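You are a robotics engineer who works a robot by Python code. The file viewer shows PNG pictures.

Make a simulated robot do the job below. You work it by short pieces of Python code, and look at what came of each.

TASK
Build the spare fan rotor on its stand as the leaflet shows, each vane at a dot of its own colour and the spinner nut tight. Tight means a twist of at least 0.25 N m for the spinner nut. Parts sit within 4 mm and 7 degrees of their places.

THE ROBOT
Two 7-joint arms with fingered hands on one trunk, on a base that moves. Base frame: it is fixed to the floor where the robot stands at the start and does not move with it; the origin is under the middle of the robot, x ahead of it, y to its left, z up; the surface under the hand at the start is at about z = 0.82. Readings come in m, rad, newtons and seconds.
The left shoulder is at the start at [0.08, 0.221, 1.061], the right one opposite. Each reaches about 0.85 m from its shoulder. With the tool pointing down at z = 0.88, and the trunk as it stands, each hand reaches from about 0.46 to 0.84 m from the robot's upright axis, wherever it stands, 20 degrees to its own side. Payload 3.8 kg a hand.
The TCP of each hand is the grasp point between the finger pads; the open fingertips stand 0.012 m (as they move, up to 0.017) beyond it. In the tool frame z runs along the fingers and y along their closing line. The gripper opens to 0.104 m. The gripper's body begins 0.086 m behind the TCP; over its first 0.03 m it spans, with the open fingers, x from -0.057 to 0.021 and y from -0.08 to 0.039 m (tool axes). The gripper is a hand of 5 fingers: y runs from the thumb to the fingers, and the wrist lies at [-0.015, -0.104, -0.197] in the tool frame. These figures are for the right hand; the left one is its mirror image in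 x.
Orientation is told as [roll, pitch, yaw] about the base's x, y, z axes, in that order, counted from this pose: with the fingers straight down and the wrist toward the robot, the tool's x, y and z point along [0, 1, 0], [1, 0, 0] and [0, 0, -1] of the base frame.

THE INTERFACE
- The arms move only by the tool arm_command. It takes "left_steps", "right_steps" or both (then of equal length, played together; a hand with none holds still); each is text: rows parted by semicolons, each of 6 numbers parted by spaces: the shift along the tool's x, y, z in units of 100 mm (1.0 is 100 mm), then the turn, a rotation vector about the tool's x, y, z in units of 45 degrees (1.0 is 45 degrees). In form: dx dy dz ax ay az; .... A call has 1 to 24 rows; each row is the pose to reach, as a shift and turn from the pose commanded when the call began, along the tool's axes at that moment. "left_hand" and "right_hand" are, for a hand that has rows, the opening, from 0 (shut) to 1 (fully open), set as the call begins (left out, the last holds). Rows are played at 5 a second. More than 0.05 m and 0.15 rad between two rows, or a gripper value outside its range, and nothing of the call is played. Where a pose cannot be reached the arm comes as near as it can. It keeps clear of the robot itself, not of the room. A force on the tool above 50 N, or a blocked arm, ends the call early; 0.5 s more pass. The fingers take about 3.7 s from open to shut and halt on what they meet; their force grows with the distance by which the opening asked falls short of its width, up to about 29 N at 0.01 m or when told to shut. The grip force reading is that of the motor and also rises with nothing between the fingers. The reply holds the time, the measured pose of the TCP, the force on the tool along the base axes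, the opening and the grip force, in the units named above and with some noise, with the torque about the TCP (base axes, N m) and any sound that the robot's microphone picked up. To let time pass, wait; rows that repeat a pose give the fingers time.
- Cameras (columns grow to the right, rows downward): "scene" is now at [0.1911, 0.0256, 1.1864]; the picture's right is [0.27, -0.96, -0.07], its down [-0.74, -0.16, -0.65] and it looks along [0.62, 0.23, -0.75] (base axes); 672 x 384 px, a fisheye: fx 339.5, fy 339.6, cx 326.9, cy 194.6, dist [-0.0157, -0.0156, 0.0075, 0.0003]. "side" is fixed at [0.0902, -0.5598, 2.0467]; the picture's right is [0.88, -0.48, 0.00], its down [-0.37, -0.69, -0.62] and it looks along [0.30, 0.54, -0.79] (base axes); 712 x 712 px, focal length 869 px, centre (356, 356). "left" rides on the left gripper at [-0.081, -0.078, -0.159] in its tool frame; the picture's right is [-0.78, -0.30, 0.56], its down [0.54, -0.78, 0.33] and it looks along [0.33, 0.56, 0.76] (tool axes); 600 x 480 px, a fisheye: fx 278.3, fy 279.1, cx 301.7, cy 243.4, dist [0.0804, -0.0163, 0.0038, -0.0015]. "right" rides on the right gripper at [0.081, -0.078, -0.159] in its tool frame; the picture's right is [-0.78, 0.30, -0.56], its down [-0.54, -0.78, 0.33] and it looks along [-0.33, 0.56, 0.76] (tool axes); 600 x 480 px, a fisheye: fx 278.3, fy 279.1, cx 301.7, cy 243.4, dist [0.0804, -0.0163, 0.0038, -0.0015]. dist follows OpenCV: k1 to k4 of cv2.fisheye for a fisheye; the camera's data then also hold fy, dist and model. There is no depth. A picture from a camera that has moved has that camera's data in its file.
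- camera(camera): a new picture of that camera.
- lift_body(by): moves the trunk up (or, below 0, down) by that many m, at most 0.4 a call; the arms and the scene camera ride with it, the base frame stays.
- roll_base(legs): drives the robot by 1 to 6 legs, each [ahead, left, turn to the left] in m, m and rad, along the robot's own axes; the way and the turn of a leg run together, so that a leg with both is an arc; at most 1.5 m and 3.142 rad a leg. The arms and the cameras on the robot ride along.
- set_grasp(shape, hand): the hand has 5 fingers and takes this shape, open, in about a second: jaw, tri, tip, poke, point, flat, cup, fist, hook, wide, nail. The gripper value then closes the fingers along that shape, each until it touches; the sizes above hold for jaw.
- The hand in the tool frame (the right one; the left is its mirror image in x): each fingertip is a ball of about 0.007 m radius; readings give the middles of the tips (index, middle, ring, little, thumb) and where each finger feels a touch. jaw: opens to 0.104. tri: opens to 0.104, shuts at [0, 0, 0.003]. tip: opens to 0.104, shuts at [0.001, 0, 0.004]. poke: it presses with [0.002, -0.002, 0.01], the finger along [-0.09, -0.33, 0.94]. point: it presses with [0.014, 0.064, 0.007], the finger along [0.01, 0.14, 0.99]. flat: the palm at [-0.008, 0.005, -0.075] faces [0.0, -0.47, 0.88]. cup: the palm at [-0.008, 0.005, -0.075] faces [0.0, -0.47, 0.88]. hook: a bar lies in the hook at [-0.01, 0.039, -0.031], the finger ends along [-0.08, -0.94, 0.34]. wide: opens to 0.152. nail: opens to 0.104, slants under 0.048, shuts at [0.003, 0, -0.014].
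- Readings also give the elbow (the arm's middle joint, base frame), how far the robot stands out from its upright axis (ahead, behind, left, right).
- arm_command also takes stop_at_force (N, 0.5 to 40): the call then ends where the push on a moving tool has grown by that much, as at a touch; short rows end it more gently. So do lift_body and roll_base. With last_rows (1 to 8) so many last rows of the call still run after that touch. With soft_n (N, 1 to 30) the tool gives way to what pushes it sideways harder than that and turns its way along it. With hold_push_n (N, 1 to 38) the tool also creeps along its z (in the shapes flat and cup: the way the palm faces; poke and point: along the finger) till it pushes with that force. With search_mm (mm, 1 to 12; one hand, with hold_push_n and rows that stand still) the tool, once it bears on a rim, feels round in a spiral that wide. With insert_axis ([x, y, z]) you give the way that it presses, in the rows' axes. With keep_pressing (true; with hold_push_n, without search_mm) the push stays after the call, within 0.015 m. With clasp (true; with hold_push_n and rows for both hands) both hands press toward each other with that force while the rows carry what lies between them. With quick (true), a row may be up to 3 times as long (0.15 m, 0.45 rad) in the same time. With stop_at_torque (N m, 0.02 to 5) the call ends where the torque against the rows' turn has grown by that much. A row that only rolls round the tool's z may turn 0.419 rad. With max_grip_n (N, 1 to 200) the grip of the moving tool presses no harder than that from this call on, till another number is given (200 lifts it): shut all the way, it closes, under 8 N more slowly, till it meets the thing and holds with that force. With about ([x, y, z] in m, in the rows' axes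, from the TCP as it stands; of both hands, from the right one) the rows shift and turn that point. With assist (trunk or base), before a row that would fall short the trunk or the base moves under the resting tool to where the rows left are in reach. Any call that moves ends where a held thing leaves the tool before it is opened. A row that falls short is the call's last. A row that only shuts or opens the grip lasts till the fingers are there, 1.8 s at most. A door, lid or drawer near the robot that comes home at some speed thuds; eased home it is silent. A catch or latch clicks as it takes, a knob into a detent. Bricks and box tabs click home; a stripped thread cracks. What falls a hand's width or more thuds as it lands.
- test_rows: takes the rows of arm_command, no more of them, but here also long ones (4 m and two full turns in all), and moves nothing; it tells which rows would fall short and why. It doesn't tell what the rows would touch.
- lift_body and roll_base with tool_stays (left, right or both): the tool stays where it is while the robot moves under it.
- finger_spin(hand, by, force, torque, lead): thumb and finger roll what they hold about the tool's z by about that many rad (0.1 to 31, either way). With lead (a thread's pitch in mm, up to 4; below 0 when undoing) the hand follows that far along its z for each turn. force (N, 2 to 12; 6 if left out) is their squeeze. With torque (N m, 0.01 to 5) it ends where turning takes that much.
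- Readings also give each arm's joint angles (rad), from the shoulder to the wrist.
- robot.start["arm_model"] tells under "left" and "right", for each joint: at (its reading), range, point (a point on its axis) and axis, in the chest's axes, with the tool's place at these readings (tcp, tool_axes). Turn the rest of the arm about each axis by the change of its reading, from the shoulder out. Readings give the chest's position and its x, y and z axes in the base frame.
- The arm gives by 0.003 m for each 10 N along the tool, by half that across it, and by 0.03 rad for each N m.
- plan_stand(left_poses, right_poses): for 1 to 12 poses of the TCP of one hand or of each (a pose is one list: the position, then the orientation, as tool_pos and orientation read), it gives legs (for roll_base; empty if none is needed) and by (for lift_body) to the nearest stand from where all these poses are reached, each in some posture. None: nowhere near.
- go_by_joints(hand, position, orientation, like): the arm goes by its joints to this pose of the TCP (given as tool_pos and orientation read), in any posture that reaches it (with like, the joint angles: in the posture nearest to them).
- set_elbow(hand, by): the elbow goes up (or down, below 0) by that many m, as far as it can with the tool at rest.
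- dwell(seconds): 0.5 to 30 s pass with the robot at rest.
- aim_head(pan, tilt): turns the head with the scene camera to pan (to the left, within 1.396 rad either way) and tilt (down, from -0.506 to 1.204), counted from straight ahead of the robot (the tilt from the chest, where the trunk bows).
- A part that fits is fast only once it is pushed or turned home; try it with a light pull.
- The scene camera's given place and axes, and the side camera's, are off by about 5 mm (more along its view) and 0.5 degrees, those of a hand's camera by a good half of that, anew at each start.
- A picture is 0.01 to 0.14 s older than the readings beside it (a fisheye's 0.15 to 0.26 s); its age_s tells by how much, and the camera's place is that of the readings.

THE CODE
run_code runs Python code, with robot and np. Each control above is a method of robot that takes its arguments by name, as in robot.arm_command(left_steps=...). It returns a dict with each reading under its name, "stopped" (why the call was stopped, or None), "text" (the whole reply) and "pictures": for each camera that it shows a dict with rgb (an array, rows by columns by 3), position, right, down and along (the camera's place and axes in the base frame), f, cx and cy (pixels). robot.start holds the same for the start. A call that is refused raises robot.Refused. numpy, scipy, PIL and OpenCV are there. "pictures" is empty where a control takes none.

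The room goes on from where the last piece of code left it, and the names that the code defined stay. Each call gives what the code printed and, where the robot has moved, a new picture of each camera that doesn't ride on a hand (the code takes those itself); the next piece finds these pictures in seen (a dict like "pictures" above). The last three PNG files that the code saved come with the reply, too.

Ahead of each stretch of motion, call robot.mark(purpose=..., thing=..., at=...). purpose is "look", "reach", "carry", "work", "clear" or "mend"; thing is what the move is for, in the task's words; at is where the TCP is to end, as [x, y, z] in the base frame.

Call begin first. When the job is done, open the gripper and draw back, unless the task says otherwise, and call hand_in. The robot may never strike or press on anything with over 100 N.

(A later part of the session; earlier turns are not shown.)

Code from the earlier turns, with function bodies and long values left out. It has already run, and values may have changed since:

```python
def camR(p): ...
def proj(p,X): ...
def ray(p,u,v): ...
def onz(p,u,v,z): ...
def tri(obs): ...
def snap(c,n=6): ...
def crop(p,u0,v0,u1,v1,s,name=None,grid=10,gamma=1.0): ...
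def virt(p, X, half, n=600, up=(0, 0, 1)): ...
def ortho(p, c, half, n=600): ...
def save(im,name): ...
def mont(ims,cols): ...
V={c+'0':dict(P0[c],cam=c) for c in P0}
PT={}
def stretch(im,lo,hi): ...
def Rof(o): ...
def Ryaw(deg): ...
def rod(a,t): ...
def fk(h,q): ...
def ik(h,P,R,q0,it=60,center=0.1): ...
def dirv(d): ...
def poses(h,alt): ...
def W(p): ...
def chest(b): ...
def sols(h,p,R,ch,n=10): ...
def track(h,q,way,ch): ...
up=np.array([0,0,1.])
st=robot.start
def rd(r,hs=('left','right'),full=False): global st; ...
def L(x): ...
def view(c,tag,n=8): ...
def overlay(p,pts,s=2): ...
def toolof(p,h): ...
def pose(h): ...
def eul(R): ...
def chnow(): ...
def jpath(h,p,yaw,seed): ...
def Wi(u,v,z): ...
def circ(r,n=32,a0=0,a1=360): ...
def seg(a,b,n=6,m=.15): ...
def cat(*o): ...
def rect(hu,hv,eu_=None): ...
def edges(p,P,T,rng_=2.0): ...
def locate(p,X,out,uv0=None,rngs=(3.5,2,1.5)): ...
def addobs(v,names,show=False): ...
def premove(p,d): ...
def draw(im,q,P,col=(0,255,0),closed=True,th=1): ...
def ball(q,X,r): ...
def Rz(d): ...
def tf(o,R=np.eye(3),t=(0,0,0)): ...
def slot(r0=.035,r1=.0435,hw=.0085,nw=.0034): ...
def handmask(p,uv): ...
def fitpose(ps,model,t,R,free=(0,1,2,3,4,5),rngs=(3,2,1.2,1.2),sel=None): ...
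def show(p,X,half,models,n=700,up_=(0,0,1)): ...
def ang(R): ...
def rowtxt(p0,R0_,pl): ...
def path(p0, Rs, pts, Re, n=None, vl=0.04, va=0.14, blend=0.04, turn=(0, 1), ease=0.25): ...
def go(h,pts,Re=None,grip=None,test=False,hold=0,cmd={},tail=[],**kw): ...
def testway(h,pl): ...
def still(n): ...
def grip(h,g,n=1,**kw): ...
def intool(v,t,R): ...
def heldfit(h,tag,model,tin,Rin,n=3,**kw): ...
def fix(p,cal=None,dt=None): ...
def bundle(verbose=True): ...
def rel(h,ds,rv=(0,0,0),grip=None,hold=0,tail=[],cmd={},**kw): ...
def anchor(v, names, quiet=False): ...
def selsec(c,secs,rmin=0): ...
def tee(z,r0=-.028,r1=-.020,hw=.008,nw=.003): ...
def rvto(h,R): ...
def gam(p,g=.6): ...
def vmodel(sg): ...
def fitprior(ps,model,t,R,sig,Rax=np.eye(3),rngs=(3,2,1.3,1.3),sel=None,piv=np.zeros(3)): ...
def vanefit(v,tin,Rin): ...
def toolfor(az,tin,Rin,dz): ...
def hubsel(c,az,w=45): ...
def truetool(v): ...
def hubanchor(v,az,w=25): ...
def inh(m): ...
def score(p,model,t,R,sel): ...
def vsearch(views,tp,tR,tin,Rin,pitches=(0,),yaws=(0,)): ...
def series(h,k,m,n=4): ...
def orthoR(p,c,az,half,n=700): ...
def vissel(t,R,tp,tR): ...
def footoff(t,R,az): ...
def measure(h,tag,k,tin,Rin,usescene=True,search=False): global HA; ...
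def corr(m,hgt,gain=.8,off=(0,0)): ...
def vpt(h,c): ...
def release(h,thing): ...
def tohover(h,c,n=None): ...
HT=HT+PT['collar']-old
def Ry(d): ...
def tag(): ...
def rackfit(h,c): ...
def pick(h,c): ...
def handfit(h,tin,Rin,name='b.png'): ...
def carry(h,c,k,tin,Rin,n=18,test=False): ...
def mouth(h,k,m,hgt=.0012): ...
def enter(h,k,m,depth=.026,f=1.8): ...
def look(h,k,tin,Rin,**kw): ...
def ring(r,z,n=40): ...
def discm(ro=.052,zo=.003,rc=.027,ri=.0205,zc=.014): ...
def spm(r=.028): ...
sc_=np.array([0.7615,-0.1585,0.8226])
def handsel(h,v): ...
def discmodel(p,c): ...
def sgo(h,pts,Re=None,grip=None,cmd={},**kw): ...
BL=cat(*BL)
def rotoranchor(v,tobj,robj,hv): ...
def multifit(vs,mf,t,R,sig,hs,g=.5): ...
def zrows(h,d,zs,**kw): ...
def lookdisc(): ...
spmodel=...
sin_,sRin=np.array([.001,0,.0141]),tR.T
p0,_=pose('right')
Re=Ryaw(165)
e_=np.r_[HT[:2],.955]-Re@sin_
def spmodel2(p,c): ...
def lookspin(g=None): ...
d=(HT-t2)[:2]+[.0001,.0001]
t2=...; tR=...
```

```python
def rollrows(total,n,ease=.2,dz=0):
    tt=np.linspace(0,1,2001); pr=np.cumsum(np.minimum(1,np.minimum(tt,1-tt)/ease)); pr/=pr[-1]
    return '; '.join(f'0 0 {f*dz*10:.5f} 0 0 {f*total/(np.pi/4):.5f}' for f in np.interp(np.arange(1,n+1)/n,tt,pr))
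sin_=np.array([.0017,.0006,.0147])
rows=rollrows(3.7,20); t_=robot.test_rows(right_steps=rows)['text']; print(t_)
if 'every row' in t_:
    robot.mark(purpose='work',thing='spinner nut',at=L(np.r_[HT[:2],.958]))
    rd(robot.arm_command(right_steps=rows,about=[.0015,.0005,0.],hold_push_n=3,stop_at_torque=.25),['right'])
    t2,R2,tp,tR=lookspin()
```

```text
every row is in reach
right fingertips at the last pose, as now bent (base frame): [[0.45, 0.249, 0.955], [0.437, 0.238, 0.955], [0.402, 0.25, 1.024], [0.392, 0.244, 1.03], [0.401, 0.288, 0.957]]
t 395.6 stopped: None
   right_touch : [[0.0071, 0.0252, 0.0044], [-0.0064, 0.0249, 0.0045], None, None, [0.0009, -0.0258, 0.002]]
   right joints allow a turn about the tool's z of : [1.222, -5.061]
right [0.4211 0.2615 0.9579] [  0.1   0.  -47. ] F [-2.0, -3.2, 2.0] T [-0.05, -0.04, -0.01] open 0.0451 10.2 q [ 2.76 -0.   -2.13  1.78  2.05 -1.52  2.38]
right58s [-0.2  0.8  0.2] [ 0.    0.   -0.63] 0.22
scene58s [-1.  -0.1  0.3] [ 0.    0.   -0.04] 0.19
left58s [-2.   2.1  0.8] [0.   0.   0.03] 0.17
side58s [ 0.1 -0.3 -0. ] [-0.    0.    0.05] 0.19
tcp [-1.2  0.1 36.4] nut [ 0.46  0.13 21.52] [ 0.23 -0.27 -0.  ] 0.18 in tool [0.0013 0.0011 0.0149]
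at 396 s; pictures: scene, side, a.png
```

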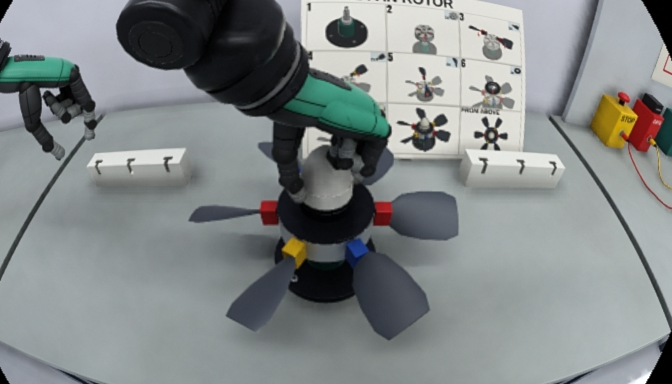

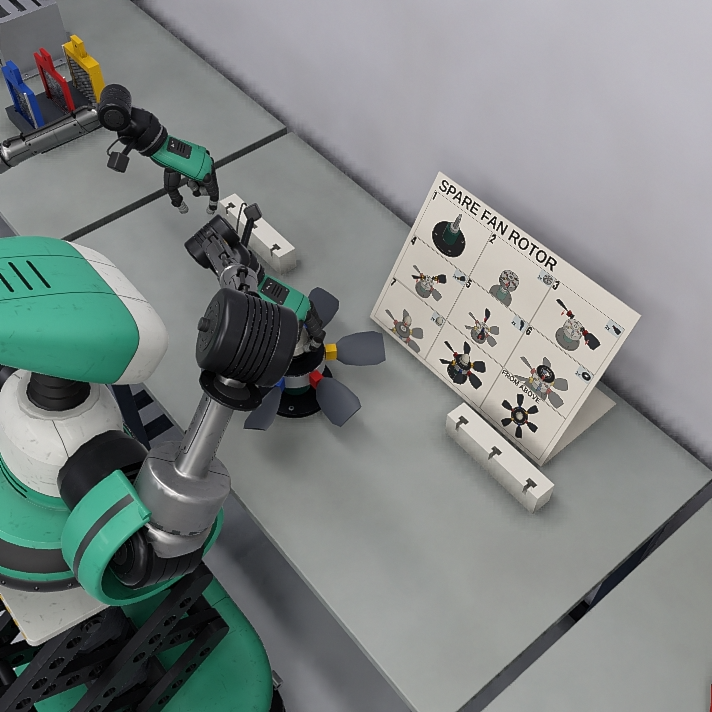

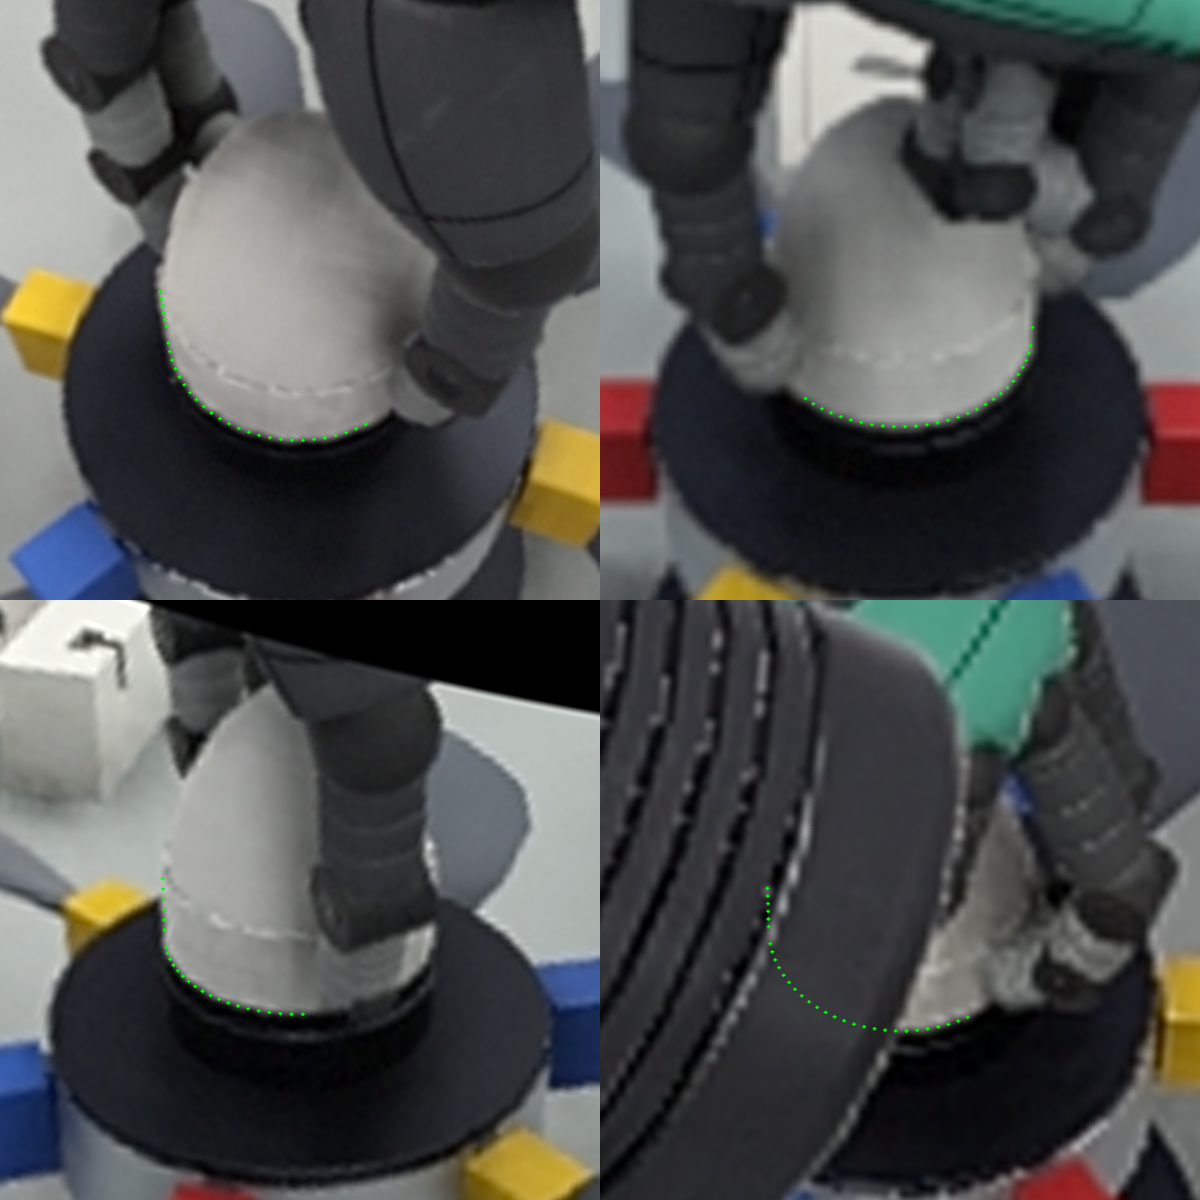

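```python
AB=[.0012,.0004,0.]
def back(a,dz=0):
    rows=still(1)+'; '+rollrows(-a,14,.22,dz); t_=robot.test_rows(right_steps=rows)['text']; assert 'every row' in t_,t_
    return rd(robot.arm_command(right_steps=rows,right_hand=.63,about=AB),['right'])
def fwd(a,n=16,tq=.15,g=12):
    rows=still(1)+'; '+rollrows(a,n,.18); t_=robot.test_rows(right_steps=rows)['text']; assert 'every row' in t_,t_
    return rd(robot.arm_command(right_steps=rows,right_hand=0.,max_grip_n=g,about=AB,hold_push_n=2,stop_at_torque=tq),['right'])
back(4.0); t2,R2,tp,tR=lookspin()
if np.hypot(*(t2-tp)[:2])<.0035:
    r=fwd(4.0); t2,R2,tp,tR=lookspin()
```

```text
t 400.7 stopped: None
   right joints allow a turn about the tool's z of : [5.236, -1.047]
right [0.4228 0.2645 0.9565] [  -0.3   -0.2 -177.6] F [0.0, -0.1, 0.4] T [-0.02, 0.04, 0.03] open 0.0665 0.1 q [ 1.96  0.24 -1.5   1.27  2.31 -1.91 -1.8 ]
right59s [ 1.6 -0.7  1.3] [ 0.   -0.    0.74] 0.18
scene59s [-0.6  0.2  0.2] [0.   0.   0.01] 0.19
left59s [-1.5  2.6  0.4] [ 0.   -0.   -0.04] 0.1
side59s [-0.3 -0.1  0.1] [-0.   -0.   -0.02] 0.17
tcp [ 1.3  1.4 35.6] nut [-0.05 -0.02 21.89] [-0.27 -0.01  0.  ] 0.17 in tool [0.0015 0.0013 0.0137]
t 405.7 stopped: None
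   right_touch : [[0.0066, 0.0257, 0.0038], [-0.0069, 0.024, 0.0035], None, None, [0.0011, -0.0268, 0.0023]]
   right joints allow a turn about the tool's z of : [1.222, -5.061]
right [0.4205 0.2612 0.9554] [  0.1   0.3 -46.8] F [-0.5, -3.4, 0.9] T [-0.04, -0.03, 0.04] open 0.0451 12.5 q [ 2.29  0.18 -1.73  1.78  1.64 -1.94  2.5 ]
right60s [0.8 0.1 1.3] [-0.   -0.   -0.99] 0.24
scene60s [-0.8  0.3  0.2] [ 0.    0.   -0.07] 0.18
left60s [-1.9  3.   0.6] [ 0.   -0.    0.05] 0.1
side60s [-0.5  0.  -0. ] [-0.   -0.    0.09] 0.2
tcp [-1.6  0.2 33.3] nut [ 0.07  0.39 20.68] [ 0.48 -0.2  -0.  ] 0.21 in tool [0.0013 0.0011 0.0127]
at 406 s; pictures: scene, side, a.png
```

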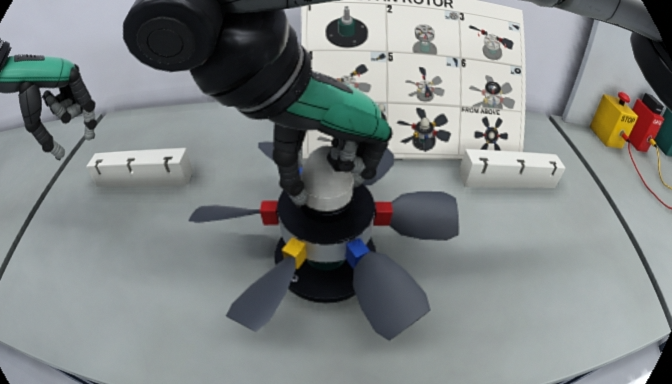

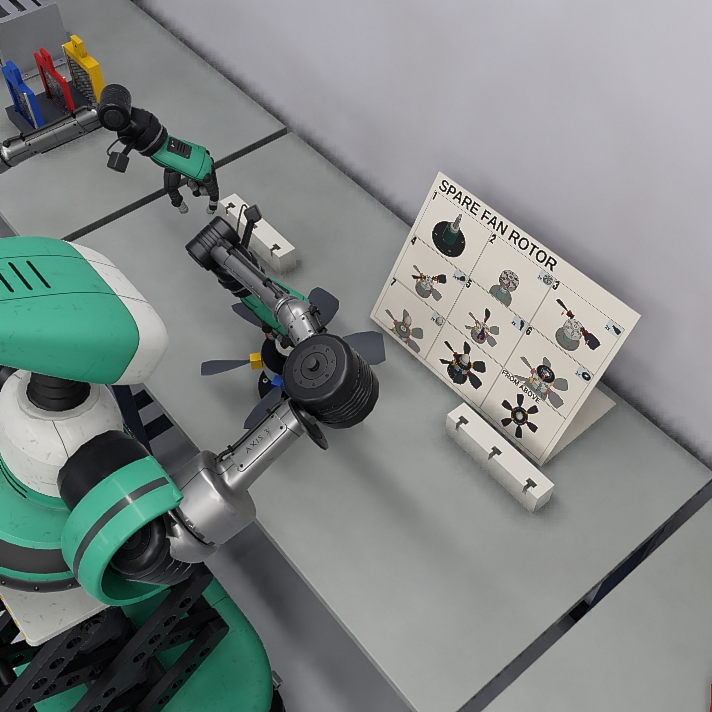

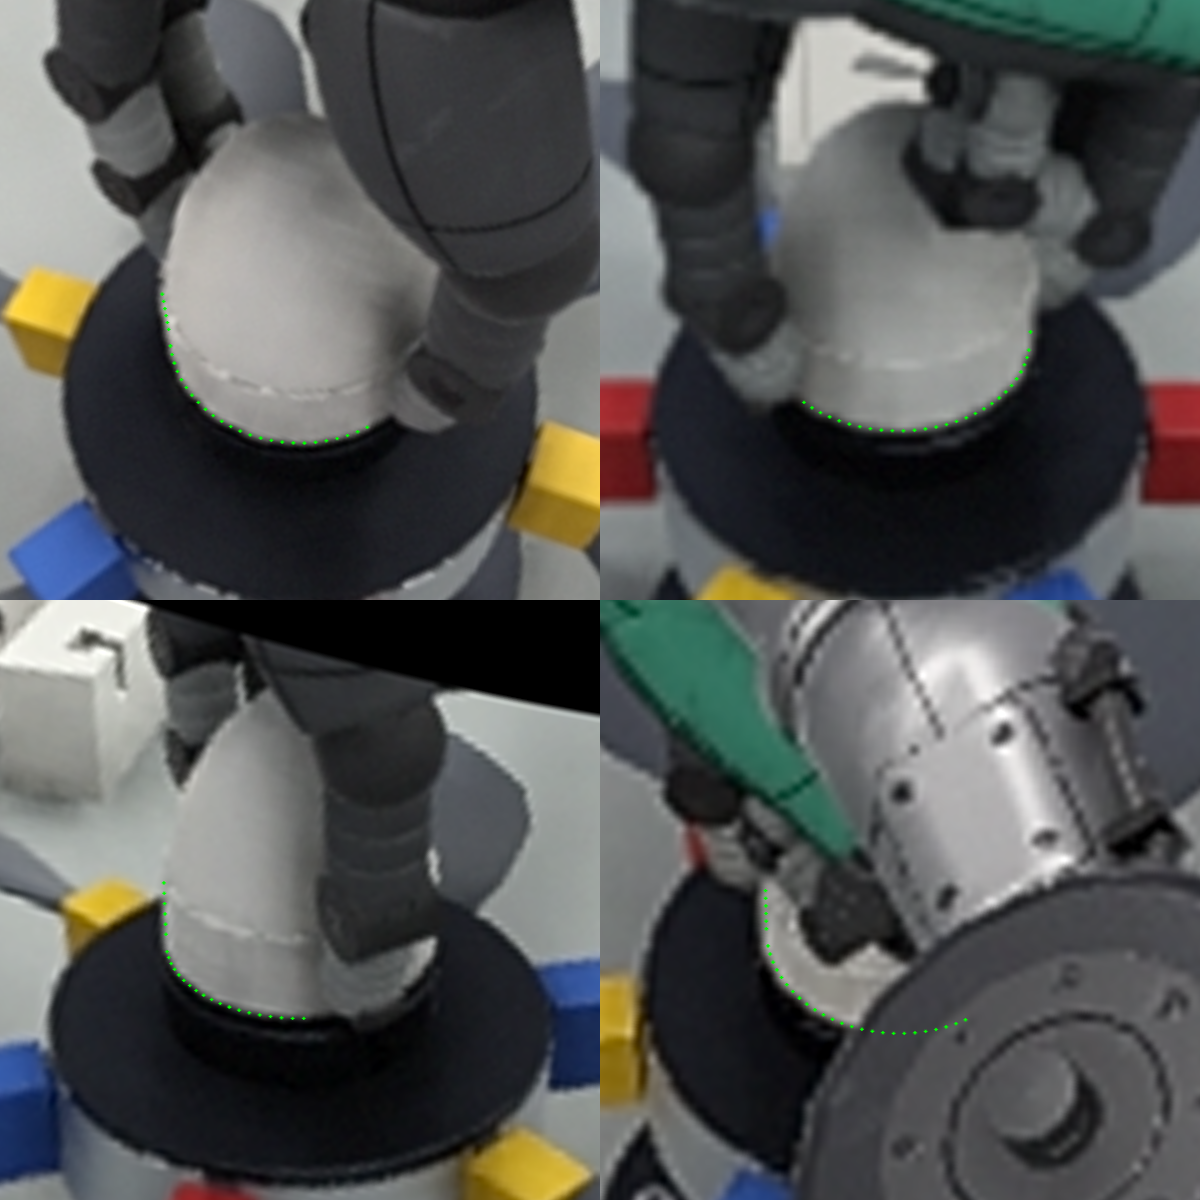

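```python
def back(a,dz=0):
    tt=np.linspace(0,1,2001); pr=np.cumsum(np.minimum(1,np.minimum(tt,1-tt)/.22)); pr/=pr[-1]; n=max(5,int(np.ceil(a/.3)))
    rows=still(1)+'; '+'; '.join(f'0 0 {dz*10:.5f} 0 0 {-f*a/(np.pi/4):.5f}' for f in np.interp(np.arange(1,n+1)/n,tt,pr))
    t_=robot.test_rows(right_steps=rows)['text']; assert 'every row' in t_,t_
    return rd(robot.arm_command(right_steps=rows,right_hand=.61,about=AB),['right'])
sin_=np.array([.0013,.001,.0135])
for i in range(3):
    zin=(tR.T@(t2-tp))[2]; zprev=t2[2]
    back(4.0,float(np.clip(zin-.0148,-.0025,0)))
    r=fwd(4.0); t2,R2,tp,tR=lookspin()
    if r['stopped'] or zprev-t2[2]<.0003: break
```

```text
t 410.0 stopped: None
   right joints allow a turn about the tool's z of : [5.236, -1.047]
right [0.4235 0.2651 0.9569] [  -0.1   -0.3 -177.8] F [0.3, -0.1, 1.2] T [-0.02, -0.02, 0.0] open 0.0633 0.1 q [ 1.91  0.24 -1.44  1.26  2.26 -1.94 -1.77]
t 415.0 stopped: None
   right_touch : [[0.007, 0.0263, 0.0039], [-0.008, 0.0253, 0.0033], None, None, [-0.0002, -0.0267, 0.0029]]
   right joints allow a turn about the tool's z of : [1.222, -5.061]
right [0.4209 0.2605 0.9548] [  0.3   0.3 -47.2] F [-0.8, -1.9, 2.1] T [-0.02, -0.04, 0.09] open 0.0453 12.2 q [ 2.19  0.19 -1.64  1.79  1.56 -2.03  2.51]
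right61s [ 0.8 -0.2  1.2] [ 0.   -0.   -2.29] 0.2
scene61s [-0.6 -0.1  0.3] [0.   0.   0.21] 0.19
left61s [-1.6  2.4  0.6] [0.   0.   0.01] 0.09
side61s [-0.5  1.2  0.1] [-0.    0.   -1.28] 0.32
tcp [-1.6 -0.  33.5] nut [ 0.26  0.16 20.04] [-0.18 -0.34  0.  ] 0.25 in tool [0.0014 0.0012 0.0135]
t 419.2 stopped: None
   right joints allow a turn about the tool's z of : [5.236, -1.047]
right [0.422  0.265  0.9552] [   0.    -0.3 -177.6] F [0.5, 0.2, 0.3] T [-0.01, -0.01, 0.03] open 0.0658 0.1 q [ 1.91  0.23 -1.44  1.26  2.26 -1.94 -1.77]
t 424.4 stopped: None
   right_touch : [[0.0076, 0.0251, 0.0047], [-0.0077, 0.0244, 0.0036], None, None, [0.0002, -0.0259, 0.0027]]
   right joints allow a turn about the tool's z of : [1.222, -5.061]
right [0.4218 0.2615 0.9533] [  0.2   0.1 -47.1] F [2.4, -3.3, 2.6] T [-0.09, -0.09, 0.01] open 0.0444 11.7 q [ 2.18  0.19 -1.64  1.78  1.56 -2.03  2.51]
right62s [0.  0.2 2.1] [-0.   -0.   -2.18] 0.29
scene62s [-0.4  0.2  0.1] [0.   0.   0.18] 0.2
left62s [-1.8  1.7  1. ] [ 0.   -0.    0.07] 0.16
side62s [-1.   1.8  0.1] [-0.    0.   -1.56] 0.25
tcp [-1.4 -0.2 32.1] nut [-0.02  0.49 19.28] [ 0.09 -0.11 -0.  ] 0.3 in tool [0.0014 0.0004 0.0129]
t 429.5 stopped: None
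   right joints allow a turn about the tool's z of : [5.236, -1.047]
right [0.4233 0.2652 0.9552] [  -0.1   -0.5 -177.8] F [-0.2, 0.4, -0.5] T [-0.04, -0.02, 0.01] open 0.0644 0.0 q [ 1.9   0.24 -1.43  1.27  2.26 -1.94 -1.77]
t 434.5 stopped: None
   right_touch : [[0.0068, 0.0248, 0.0044], [-0.0075, 0.0239, 0.0036], None, None, [0.002, -0.0273, 0.0037]]
   right joints allow a turn about the tool's z of : [1.222, -5.061]
right [0.4228 0.2621 0.9526] [  0.3   0.  -46.9] F [1.0, -2.1, 1.3] T [-0.05, -0.05, 0.04] open 0.0458 11.6 q [ 2.18  0.19 -1.65  1.79  1.56 -2.03  2.51]
right63s [ 1.1  1.7 -0.1] [ 0.   -0.   -2.21] 0.19
scene63s [-0.5  0.1  0.2] [-0.    0.    0.29] 0.2
left63s [-2.   1.5  1.1] [ 0.   -0.    0.09] 0.14
side63s [-0.9  1.6  0.1] [-0.    0.   -1.45] 0.28
tcp [-1.   0.1 31.2] nut [ 0.4   0.21 18.  ] [ 0.2  -0.19 -0.  ] 0.28 in tool [0.001  0.0009 0.0132]
at 434 s; pictures: scene, side, a.png
```

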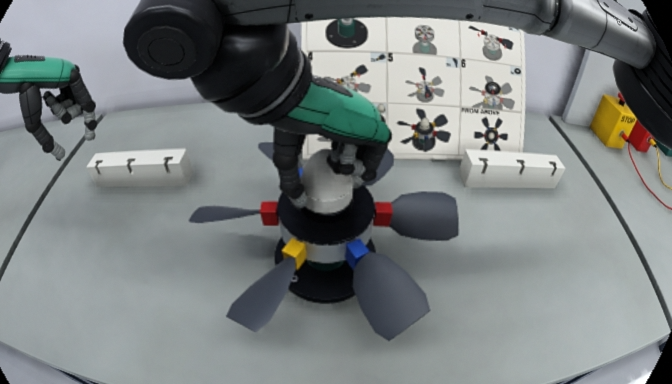

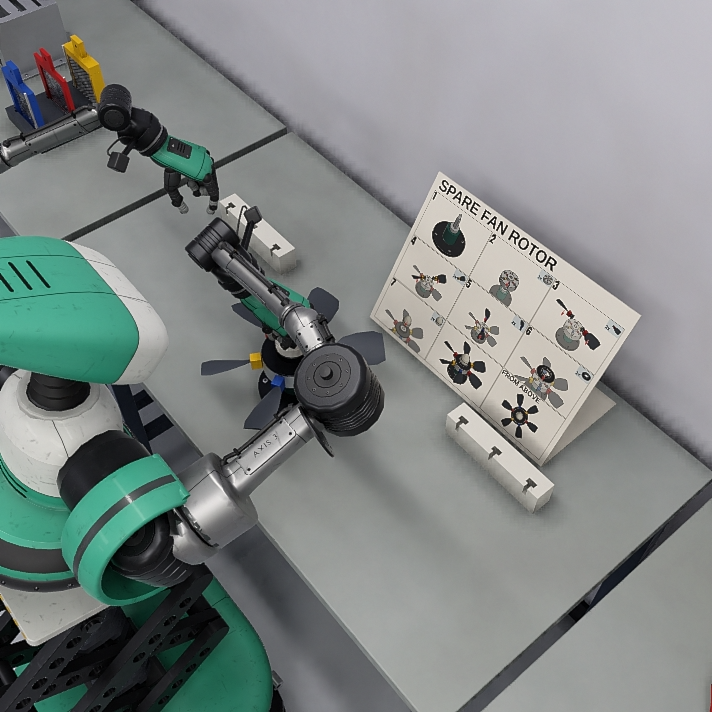

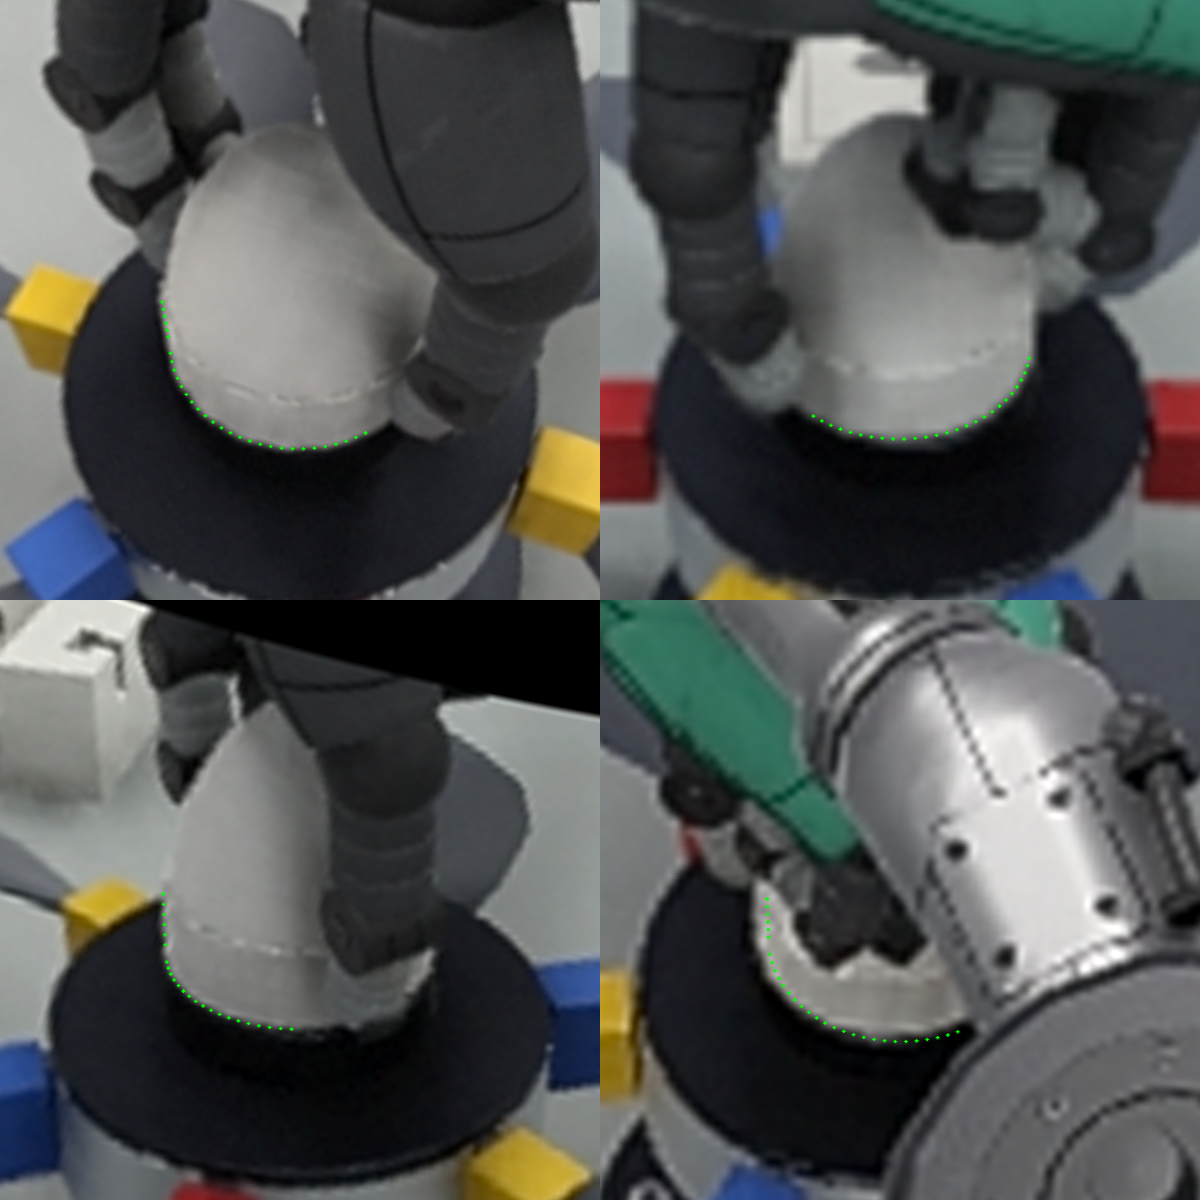

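```python
a_=4.0
for i in range(3):
    zin=(tR.T@(t2-tp))[2]; zprev=t2[2]
    back(a_,float(np.clip(zin-.0150,-.0025,0))); a_=3.75
    r=fwd(a_,n=22); t2,R2,tp,tR=lookspin()
    if r['stopped'] or zprev-t2[2]<.0003 or r['right_ft_torque'][2]>.13: break
print(r['text'])
```

```text
t 438.6 stopped: None
   right joints allow a turn about the tool's z of : [5.236, -1.047]
right [0.4221 0.2643 0.9545] [  -0.2   -0.6 -177.8] F [0.1, 0.1, -0.7] T [-0.03, -0.02, 0.0] open 0.0626 0.0 q [ 1.91  0.24 -1.45  1.27  2.27 -1.93 -1.78]
t 444.8 stopped: None
   right_touch : [[0.007, 0.0262, 0.0036], [-0.0077, 0.0252, 0.004], None, None, [0.0006, -0.0263, 0.0028]]
   right joints allow a turn about the tool's z of : [1.396, -4.887]
right [0.4216 0.2608 0.952 ] [  0.5   0.1 -32.5] F [0.3, -2.9, 3.3] T [-0.04, -0.06, 0.04] open 0.0464 12.3 q [ 2.18  0.26 -1.63  1.91  1.44 -1.95  2.31]
right64s [ 0.3  1.  -0.2] [-0.   -0.   -1.02] 0.2
scene64s [-0.5  0.1  0.2] [ 0.    0.   -0.05] 0.21
left64s [-1.9  1.7  1.3] [ 0.   -0.    0.08] 0.13
side64s [-0.4 -0.3  0. ] [-0.   -0.    0.37] 0.26
tcp [-1.7 -0.4 30. ] nut [ 0.27  0.21 16.8 ] [ 0.4  -0.09 -0.  ] 0.2 in tool [0.0014 0.0013 0.0132]
t 449.9 stopped: None
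   right joints allow a turn about the tool's z of : [5.236, -1.047]
right [0.422  0.2657 0.9539] [   0.    -0.5 -177.6] F [-0.3, 0.2, -0.1] T [-0.03, 0.01, 0.01] open 0.0621 0.1 q [ 1.9   0.23 -1.44  1.26  2.26 -1.94 -1.77]
t 454.8 stopped: stopped in row 16 (right hand): the torque grew by the amount asked; the commanded pose is now the measured one
   right_touch : [[0.0073, 0.025, 0.0046], [-0.008, 0.0243, 0.0038], None, None, [0.0001, -0.0271, 0.0027]]
   right joints allow a turn about the tool's z of : [2.618, -3.665]
   stopped in row 16 (right hand) : the torque grew by the amount asked; the commanded pose is now the measured one
right [0.4247 0.2619 0.9514] [ 0.6 -0.2 37.3] F [2.0, -0.8, 0.4] T [-0.03, -0.05, 0.08] open 0.0452 12.1 q [ 2.12  0.69 -1.58  2.19  1.3  -1.26  1.13]
right65s [-0.5  0.4  0.5] [-0.    0.   -0.22] 0.21
scene65s [-1.2 -0.1  0.6] [-0.    0.   -0.43] 0.2
left65s [-1.8  2.6  2.6] [ 0.  -0.  -0.6] 0.09
side65s [-0.4 -0.2  0.1] [-0.    0.   -0.71] 0.26
tcp [-0.3  0.  30.7] nut [-0.44  0.65 16.94] [0.24 0.03 0.  ] 0.18 in tool [0.0004 0.0003 0.0138]
t: 454.8
left_tool_pos: [0.391, 0.5704, 1.0007]
left_orientation: [0.004, 0.004, -0.527]
left_force: [-0.5, -1.1, -0.1]
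left_ft_torque: [-0.01, -0.02, 0.0]
left_opening: 0.028
left_finger_force: 0.2
left_shape: tip
left_fingertips: [[-0.0004, 0.0217, 0.005], [0.0088, -0.0035, -0.048], [0.0251, -0.007, -0.0552], [0.0362, -0.0082, -0.0609], [0.0012, -0.0231, 0.0033]]
left_joint angles: [2.388, 1.501, -1.763, 1.965, 1.897, -1.276, -0.225]
left_elbow: [0.0059, 0.7009, 1.0845]
right_tool_pos: [0.4247, 0.2619, 0.9514]
right_orientation: [0.011, -0.004, 0.651]
right_force: [2.0, -0.8, 0.4]
right_ft_torque: [-0.03, -0.05, 0.08]
right_opening: 0.0452
right_finger_force: 12.1
right_shape: tri
right_fingertips: [[0.0091, 0.0289, 0.0037], [-0.0093, 0.0291, 0.0045], [-0.0254, -0.0039, -0.0659], [-0.0363, -0.0058, -0.0698], [0.0007, -0.0314, 0.0025]]
right_touch: [[0.0073, 0.025, 0.0046], [-0.008, 0.0243, 0.0038], -, -, [0.0001, -0.0271, 0.0027]]
right_joint angles: [2.119, 0.691, -1.581, 2.187, 1.295, -1.262, 1.127]
right_elbow: [0.3586, -0.1469, 1.1369]
right joints allow a turn about the tool's z of: [2.618, -3.665]
trunk travel left (down, up): [-0.151, 0.305]
robot x, y, heading: [-0.0148, 0.1732, 0.191]
stands out: [0.536, 0.34, 0.574, 0.436]
chest position: [0.0206, 0.1834, 1.0732]
chest axes: [[0.9529, 0.1832, -0.2418], [-0.1887, 0.982, 0.0003], [0.2375, 0.0453, 0.9703]]
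head pan, tilt: [-0.002, 0.548]
stopped in row 16 (right hand): the torque grew by the amount asked; the commanded pose is now the measured one
at 455 s; pictures: scene, side, a.png
```

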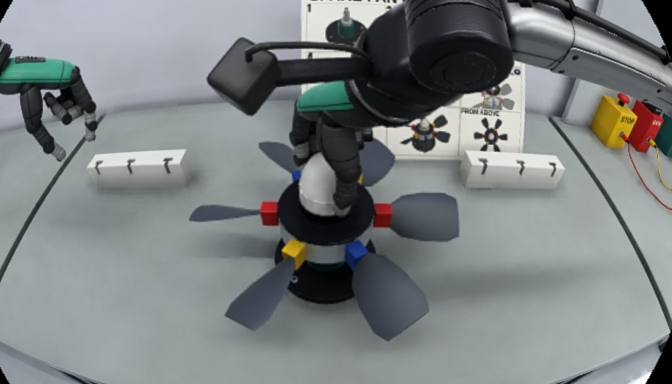

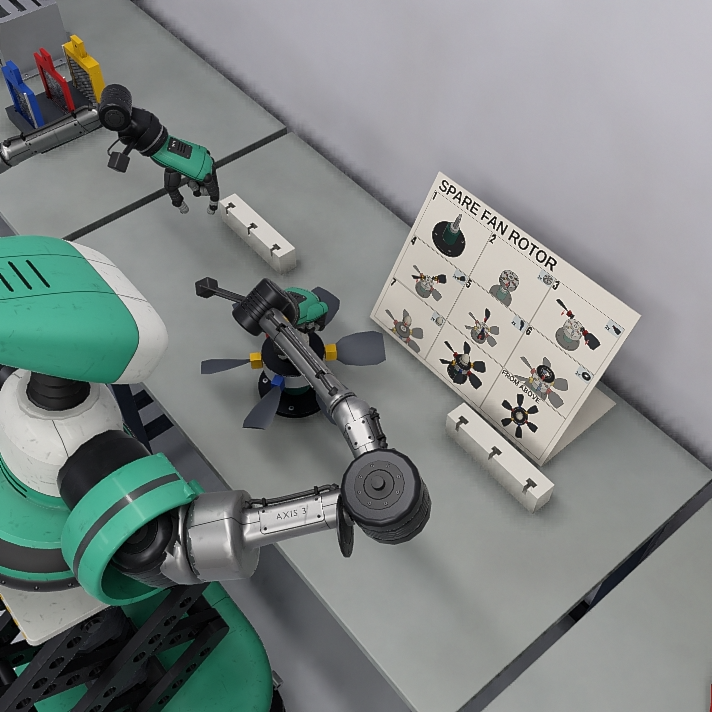

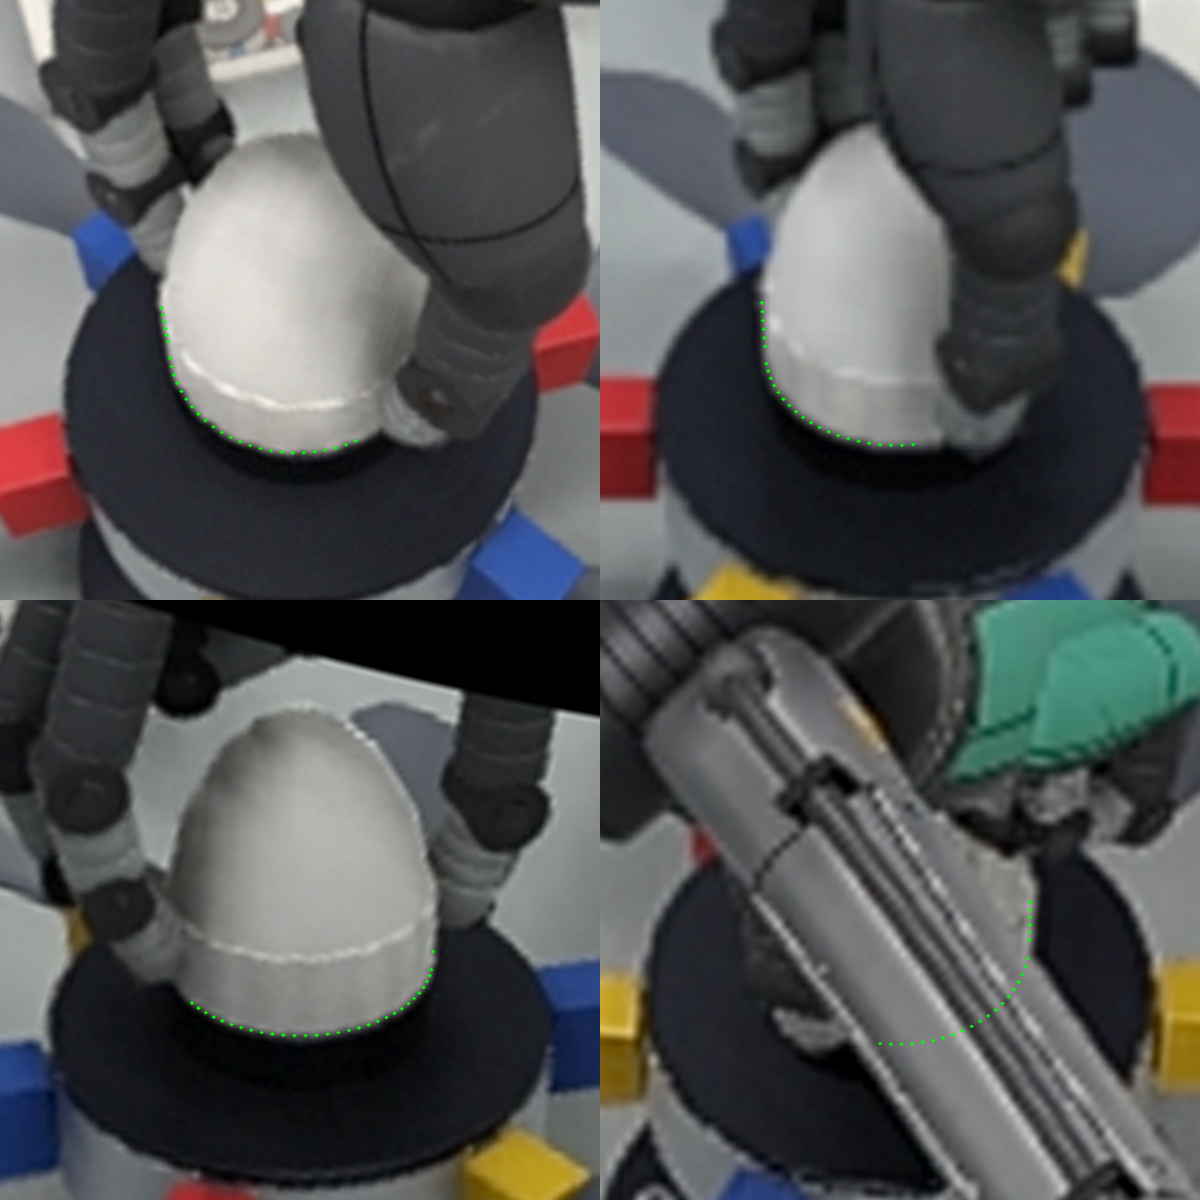

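```python
rows=still(2)+'; '+'; '.join(f'0 0 0 0 0 {a/(np.pi/4):.5f}' for a in np.arange(1,23)*.035)
r=rd(robot.arm_command(right_steps=rows,right_hand=0.,max_grip_n=20,stop_at_torque=.34),['right'])
print(r['right_fingertips'])
t2,R2,tp,tR=lookspin()
```

```text
t 459.7 stopped: stopped in row 11 (right hand): the torque grew by the amount asked; the commanded pose is now the measured one
   right_touch : [[0.0078, 0.0246, 0.0037], [-0.0084, 0.0249, 0.0032], None, None, [-0.0007, -0.0271, 0.0026]]
   right joints allow a turn about the tool's z of : [2.269, -4.014]
   stopped in row 11 (right hand) : the torque grew by the amount asked; the commanded pose is now the measured one
right [0.4228 0.2622 0.9513] [ 0.5 -0.3 21.3] F [1.1, -1.1, 0.0] T [0.04, -0.01, 0.36] open 0.0413 19.3 q [ 2.16  0.6  -1.61  2.18  1.25 -1.43  1.45]
[[0.0091, 0.0289, 0.0037], [-0.0097, 0.0287, 0.0039], [-0.0254, -0.0039, -0.0659], [-0.0363, -0.0058, -0.0698], [-0.0003, -0.0321, 0.003]]
right66s [-0.1 -0.2  0.8] [ 0.    0.   -1.68] 0.23
scene66s [-1.  -0.1  0.6] [ 0.    0.   -1.86] 0.29
left66s [-1.6  2.4  2.9] [ 0.  0. -2.] 0.09
side66s [-0.3 -0.3  0.1] [-0.    0.   -1.79] 0.28
tcp [-0.7  0.7 30.4] nut [-0.14  0.64 16.79] [0.22 0.06 0.  ] 0.19 in tool [-0.0004  0.0004  0.0137]
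at 460 s; pictures: scene, side, a.png
```

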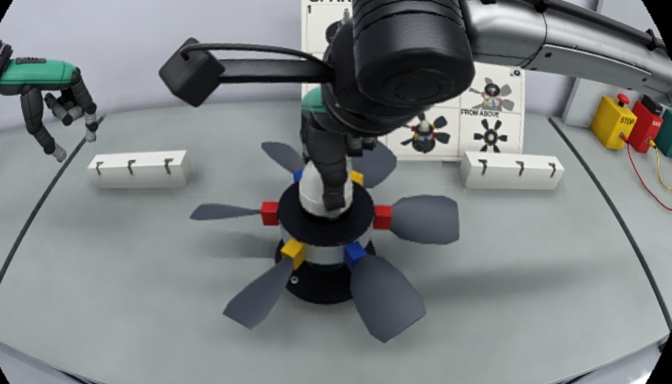

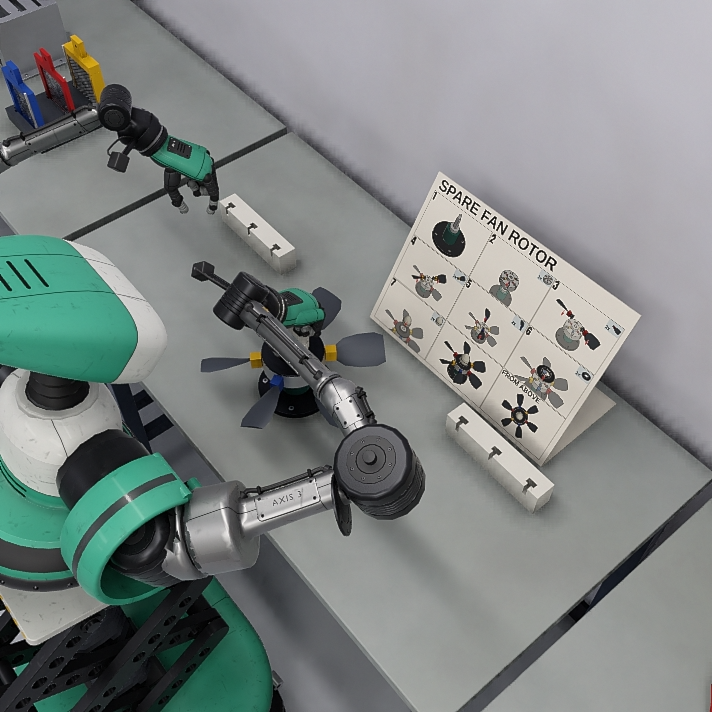

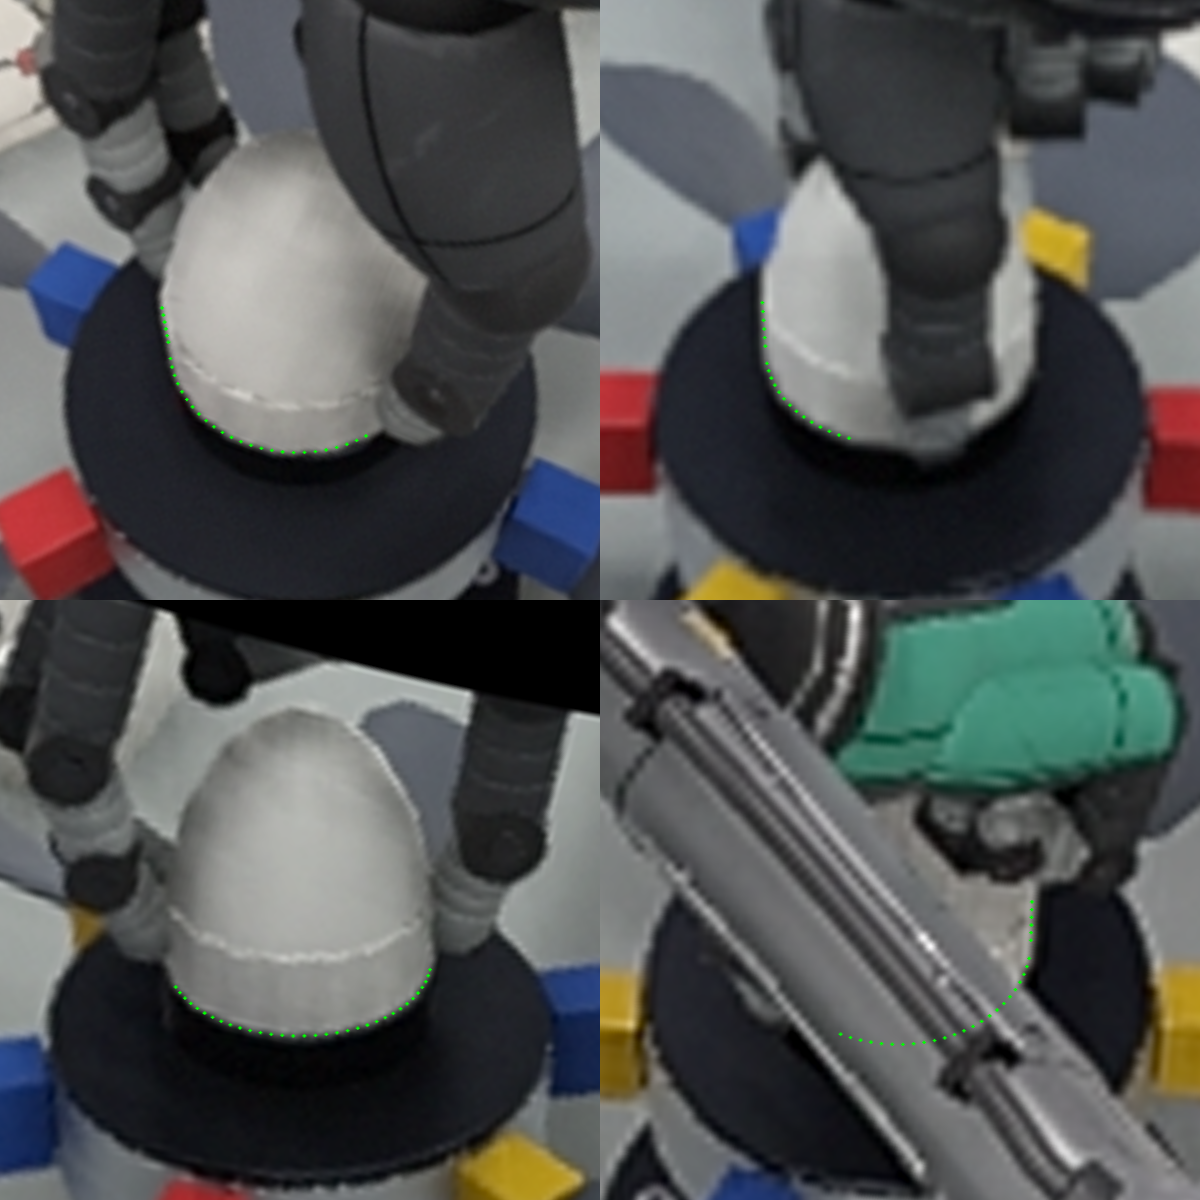

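```python
rows='; '.join(f'0 0 0 0 0 {a/(np.pi/4):.5f}' for a in np.arange(1,11)*.02)
r=rd(robot.arm_command(right_steps=rows,stop_at_torque=.15),['right'])
t2,R2,tp,tR=lookspin()
if r['right_ft_torque'][2]>.38:
    parkR=Wi(.03,-.29,1.04); robot.mark(purpose='clear',thing='spinner nut',at=L(parkR))
    grip('right',.7,1); assert st['right_opening']>.062
    p0,_=pose('right')
    sgo('right',[np.r_[p0[:2],1.06],parkR],Ryaw(40),blend=.035,turn=(.25,1))
    for c in ['right','scene','left','side']: view(c,'90',3)
    save(mont([gam(virt(fix(V[v+'90']),HT+.005*up,.17,750),.75)['rgb'] for v in ('scene','side','left','right')],2),'a.png')
```

```text
t 462.6 stopped: stopped in row 6 (right hand): the torque grew by the amount asked; the commanded pose is now the measured one
   right_touch : [[0.0068, 0.0252, 0.0045], [-0.0095, 0.0253, 0.004], None, None, [-0.0009, -0.0267, 0.0034]]
   right joints allow a turn about the tool's z of : [2.269, -4.014]
   stopped in row 6 (right hand) : the torque grew by the amount asked; the commanded pose is now the measured one
right [0.4227 0.2623 0.9513] [ 0.7 -0.3 16.3] F [2.0, 0.9, 0.4] T [0.01, -0.06, 0.4] open 0.0412 20.1 q [ 2.16  0.57 -1.61  2.17  1.24 -1.48  1.55]
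right67s [-1.8  1.   0.6] [-0.    0.   -2.55] 0.2
scene67s [-0.9 -0.2  0.7] [-0.    0.   -2.45] 0.27
left67s [-1.6  2.3  2.7] [ 0.   -0.   -2.65] 0.09
side67s [-0.5 -0.2  0.1] [-0.    0.   -2.44] 0.3
tcp [-0.8  1.  30.7] nut [-0.1   0.62 16.56] [ 0.55 -0.01 -0.  ] 0.19 in tool [-0.0008  0.0005  0.0141]
t 464.2 stopped: None
   left_mean force : [-0.14, -0.19, 0.0]
   right_mean force : [0.68, 0.44, -0.09]
   right joints allow a turn about the tool's z of : [2.269, -4.014]
right [0.4226 0.2618 0.9513] [ 0.7 -0.5 15.5] F [-0.6, 0.0, -0.6] T [-0.01, -0.02, 0.01] open 0.0738 0.1 q [ 2.16  0.56 -1.61  2.17  1.24 -1.49  1.56]
  tips [[0.0092, 0.043, 0.0038], [-0.0098, 0.0448, 0.0042], [-0.025, -0.0075, -0.0563], [-0.0359, -0.0078, -0.0622], [0.0004, -0.0448, 0.0024]]
t 467.2 stopped: None
   right joints allow a turn about the tool's z of : [2.793, -2.094]
right [ 0.5088 -0.0157  1.0411] [-0.1 -0.2 40.2] F [0.0, 0.7, 0.0] T [-0.05, 0.02, -0.04] open 0.0738 0.1 q [ 2.1   1.42 -1.34  2.    1.76 -1.37  0.12]
at 467 s; pictures: scene, side, a.png
```

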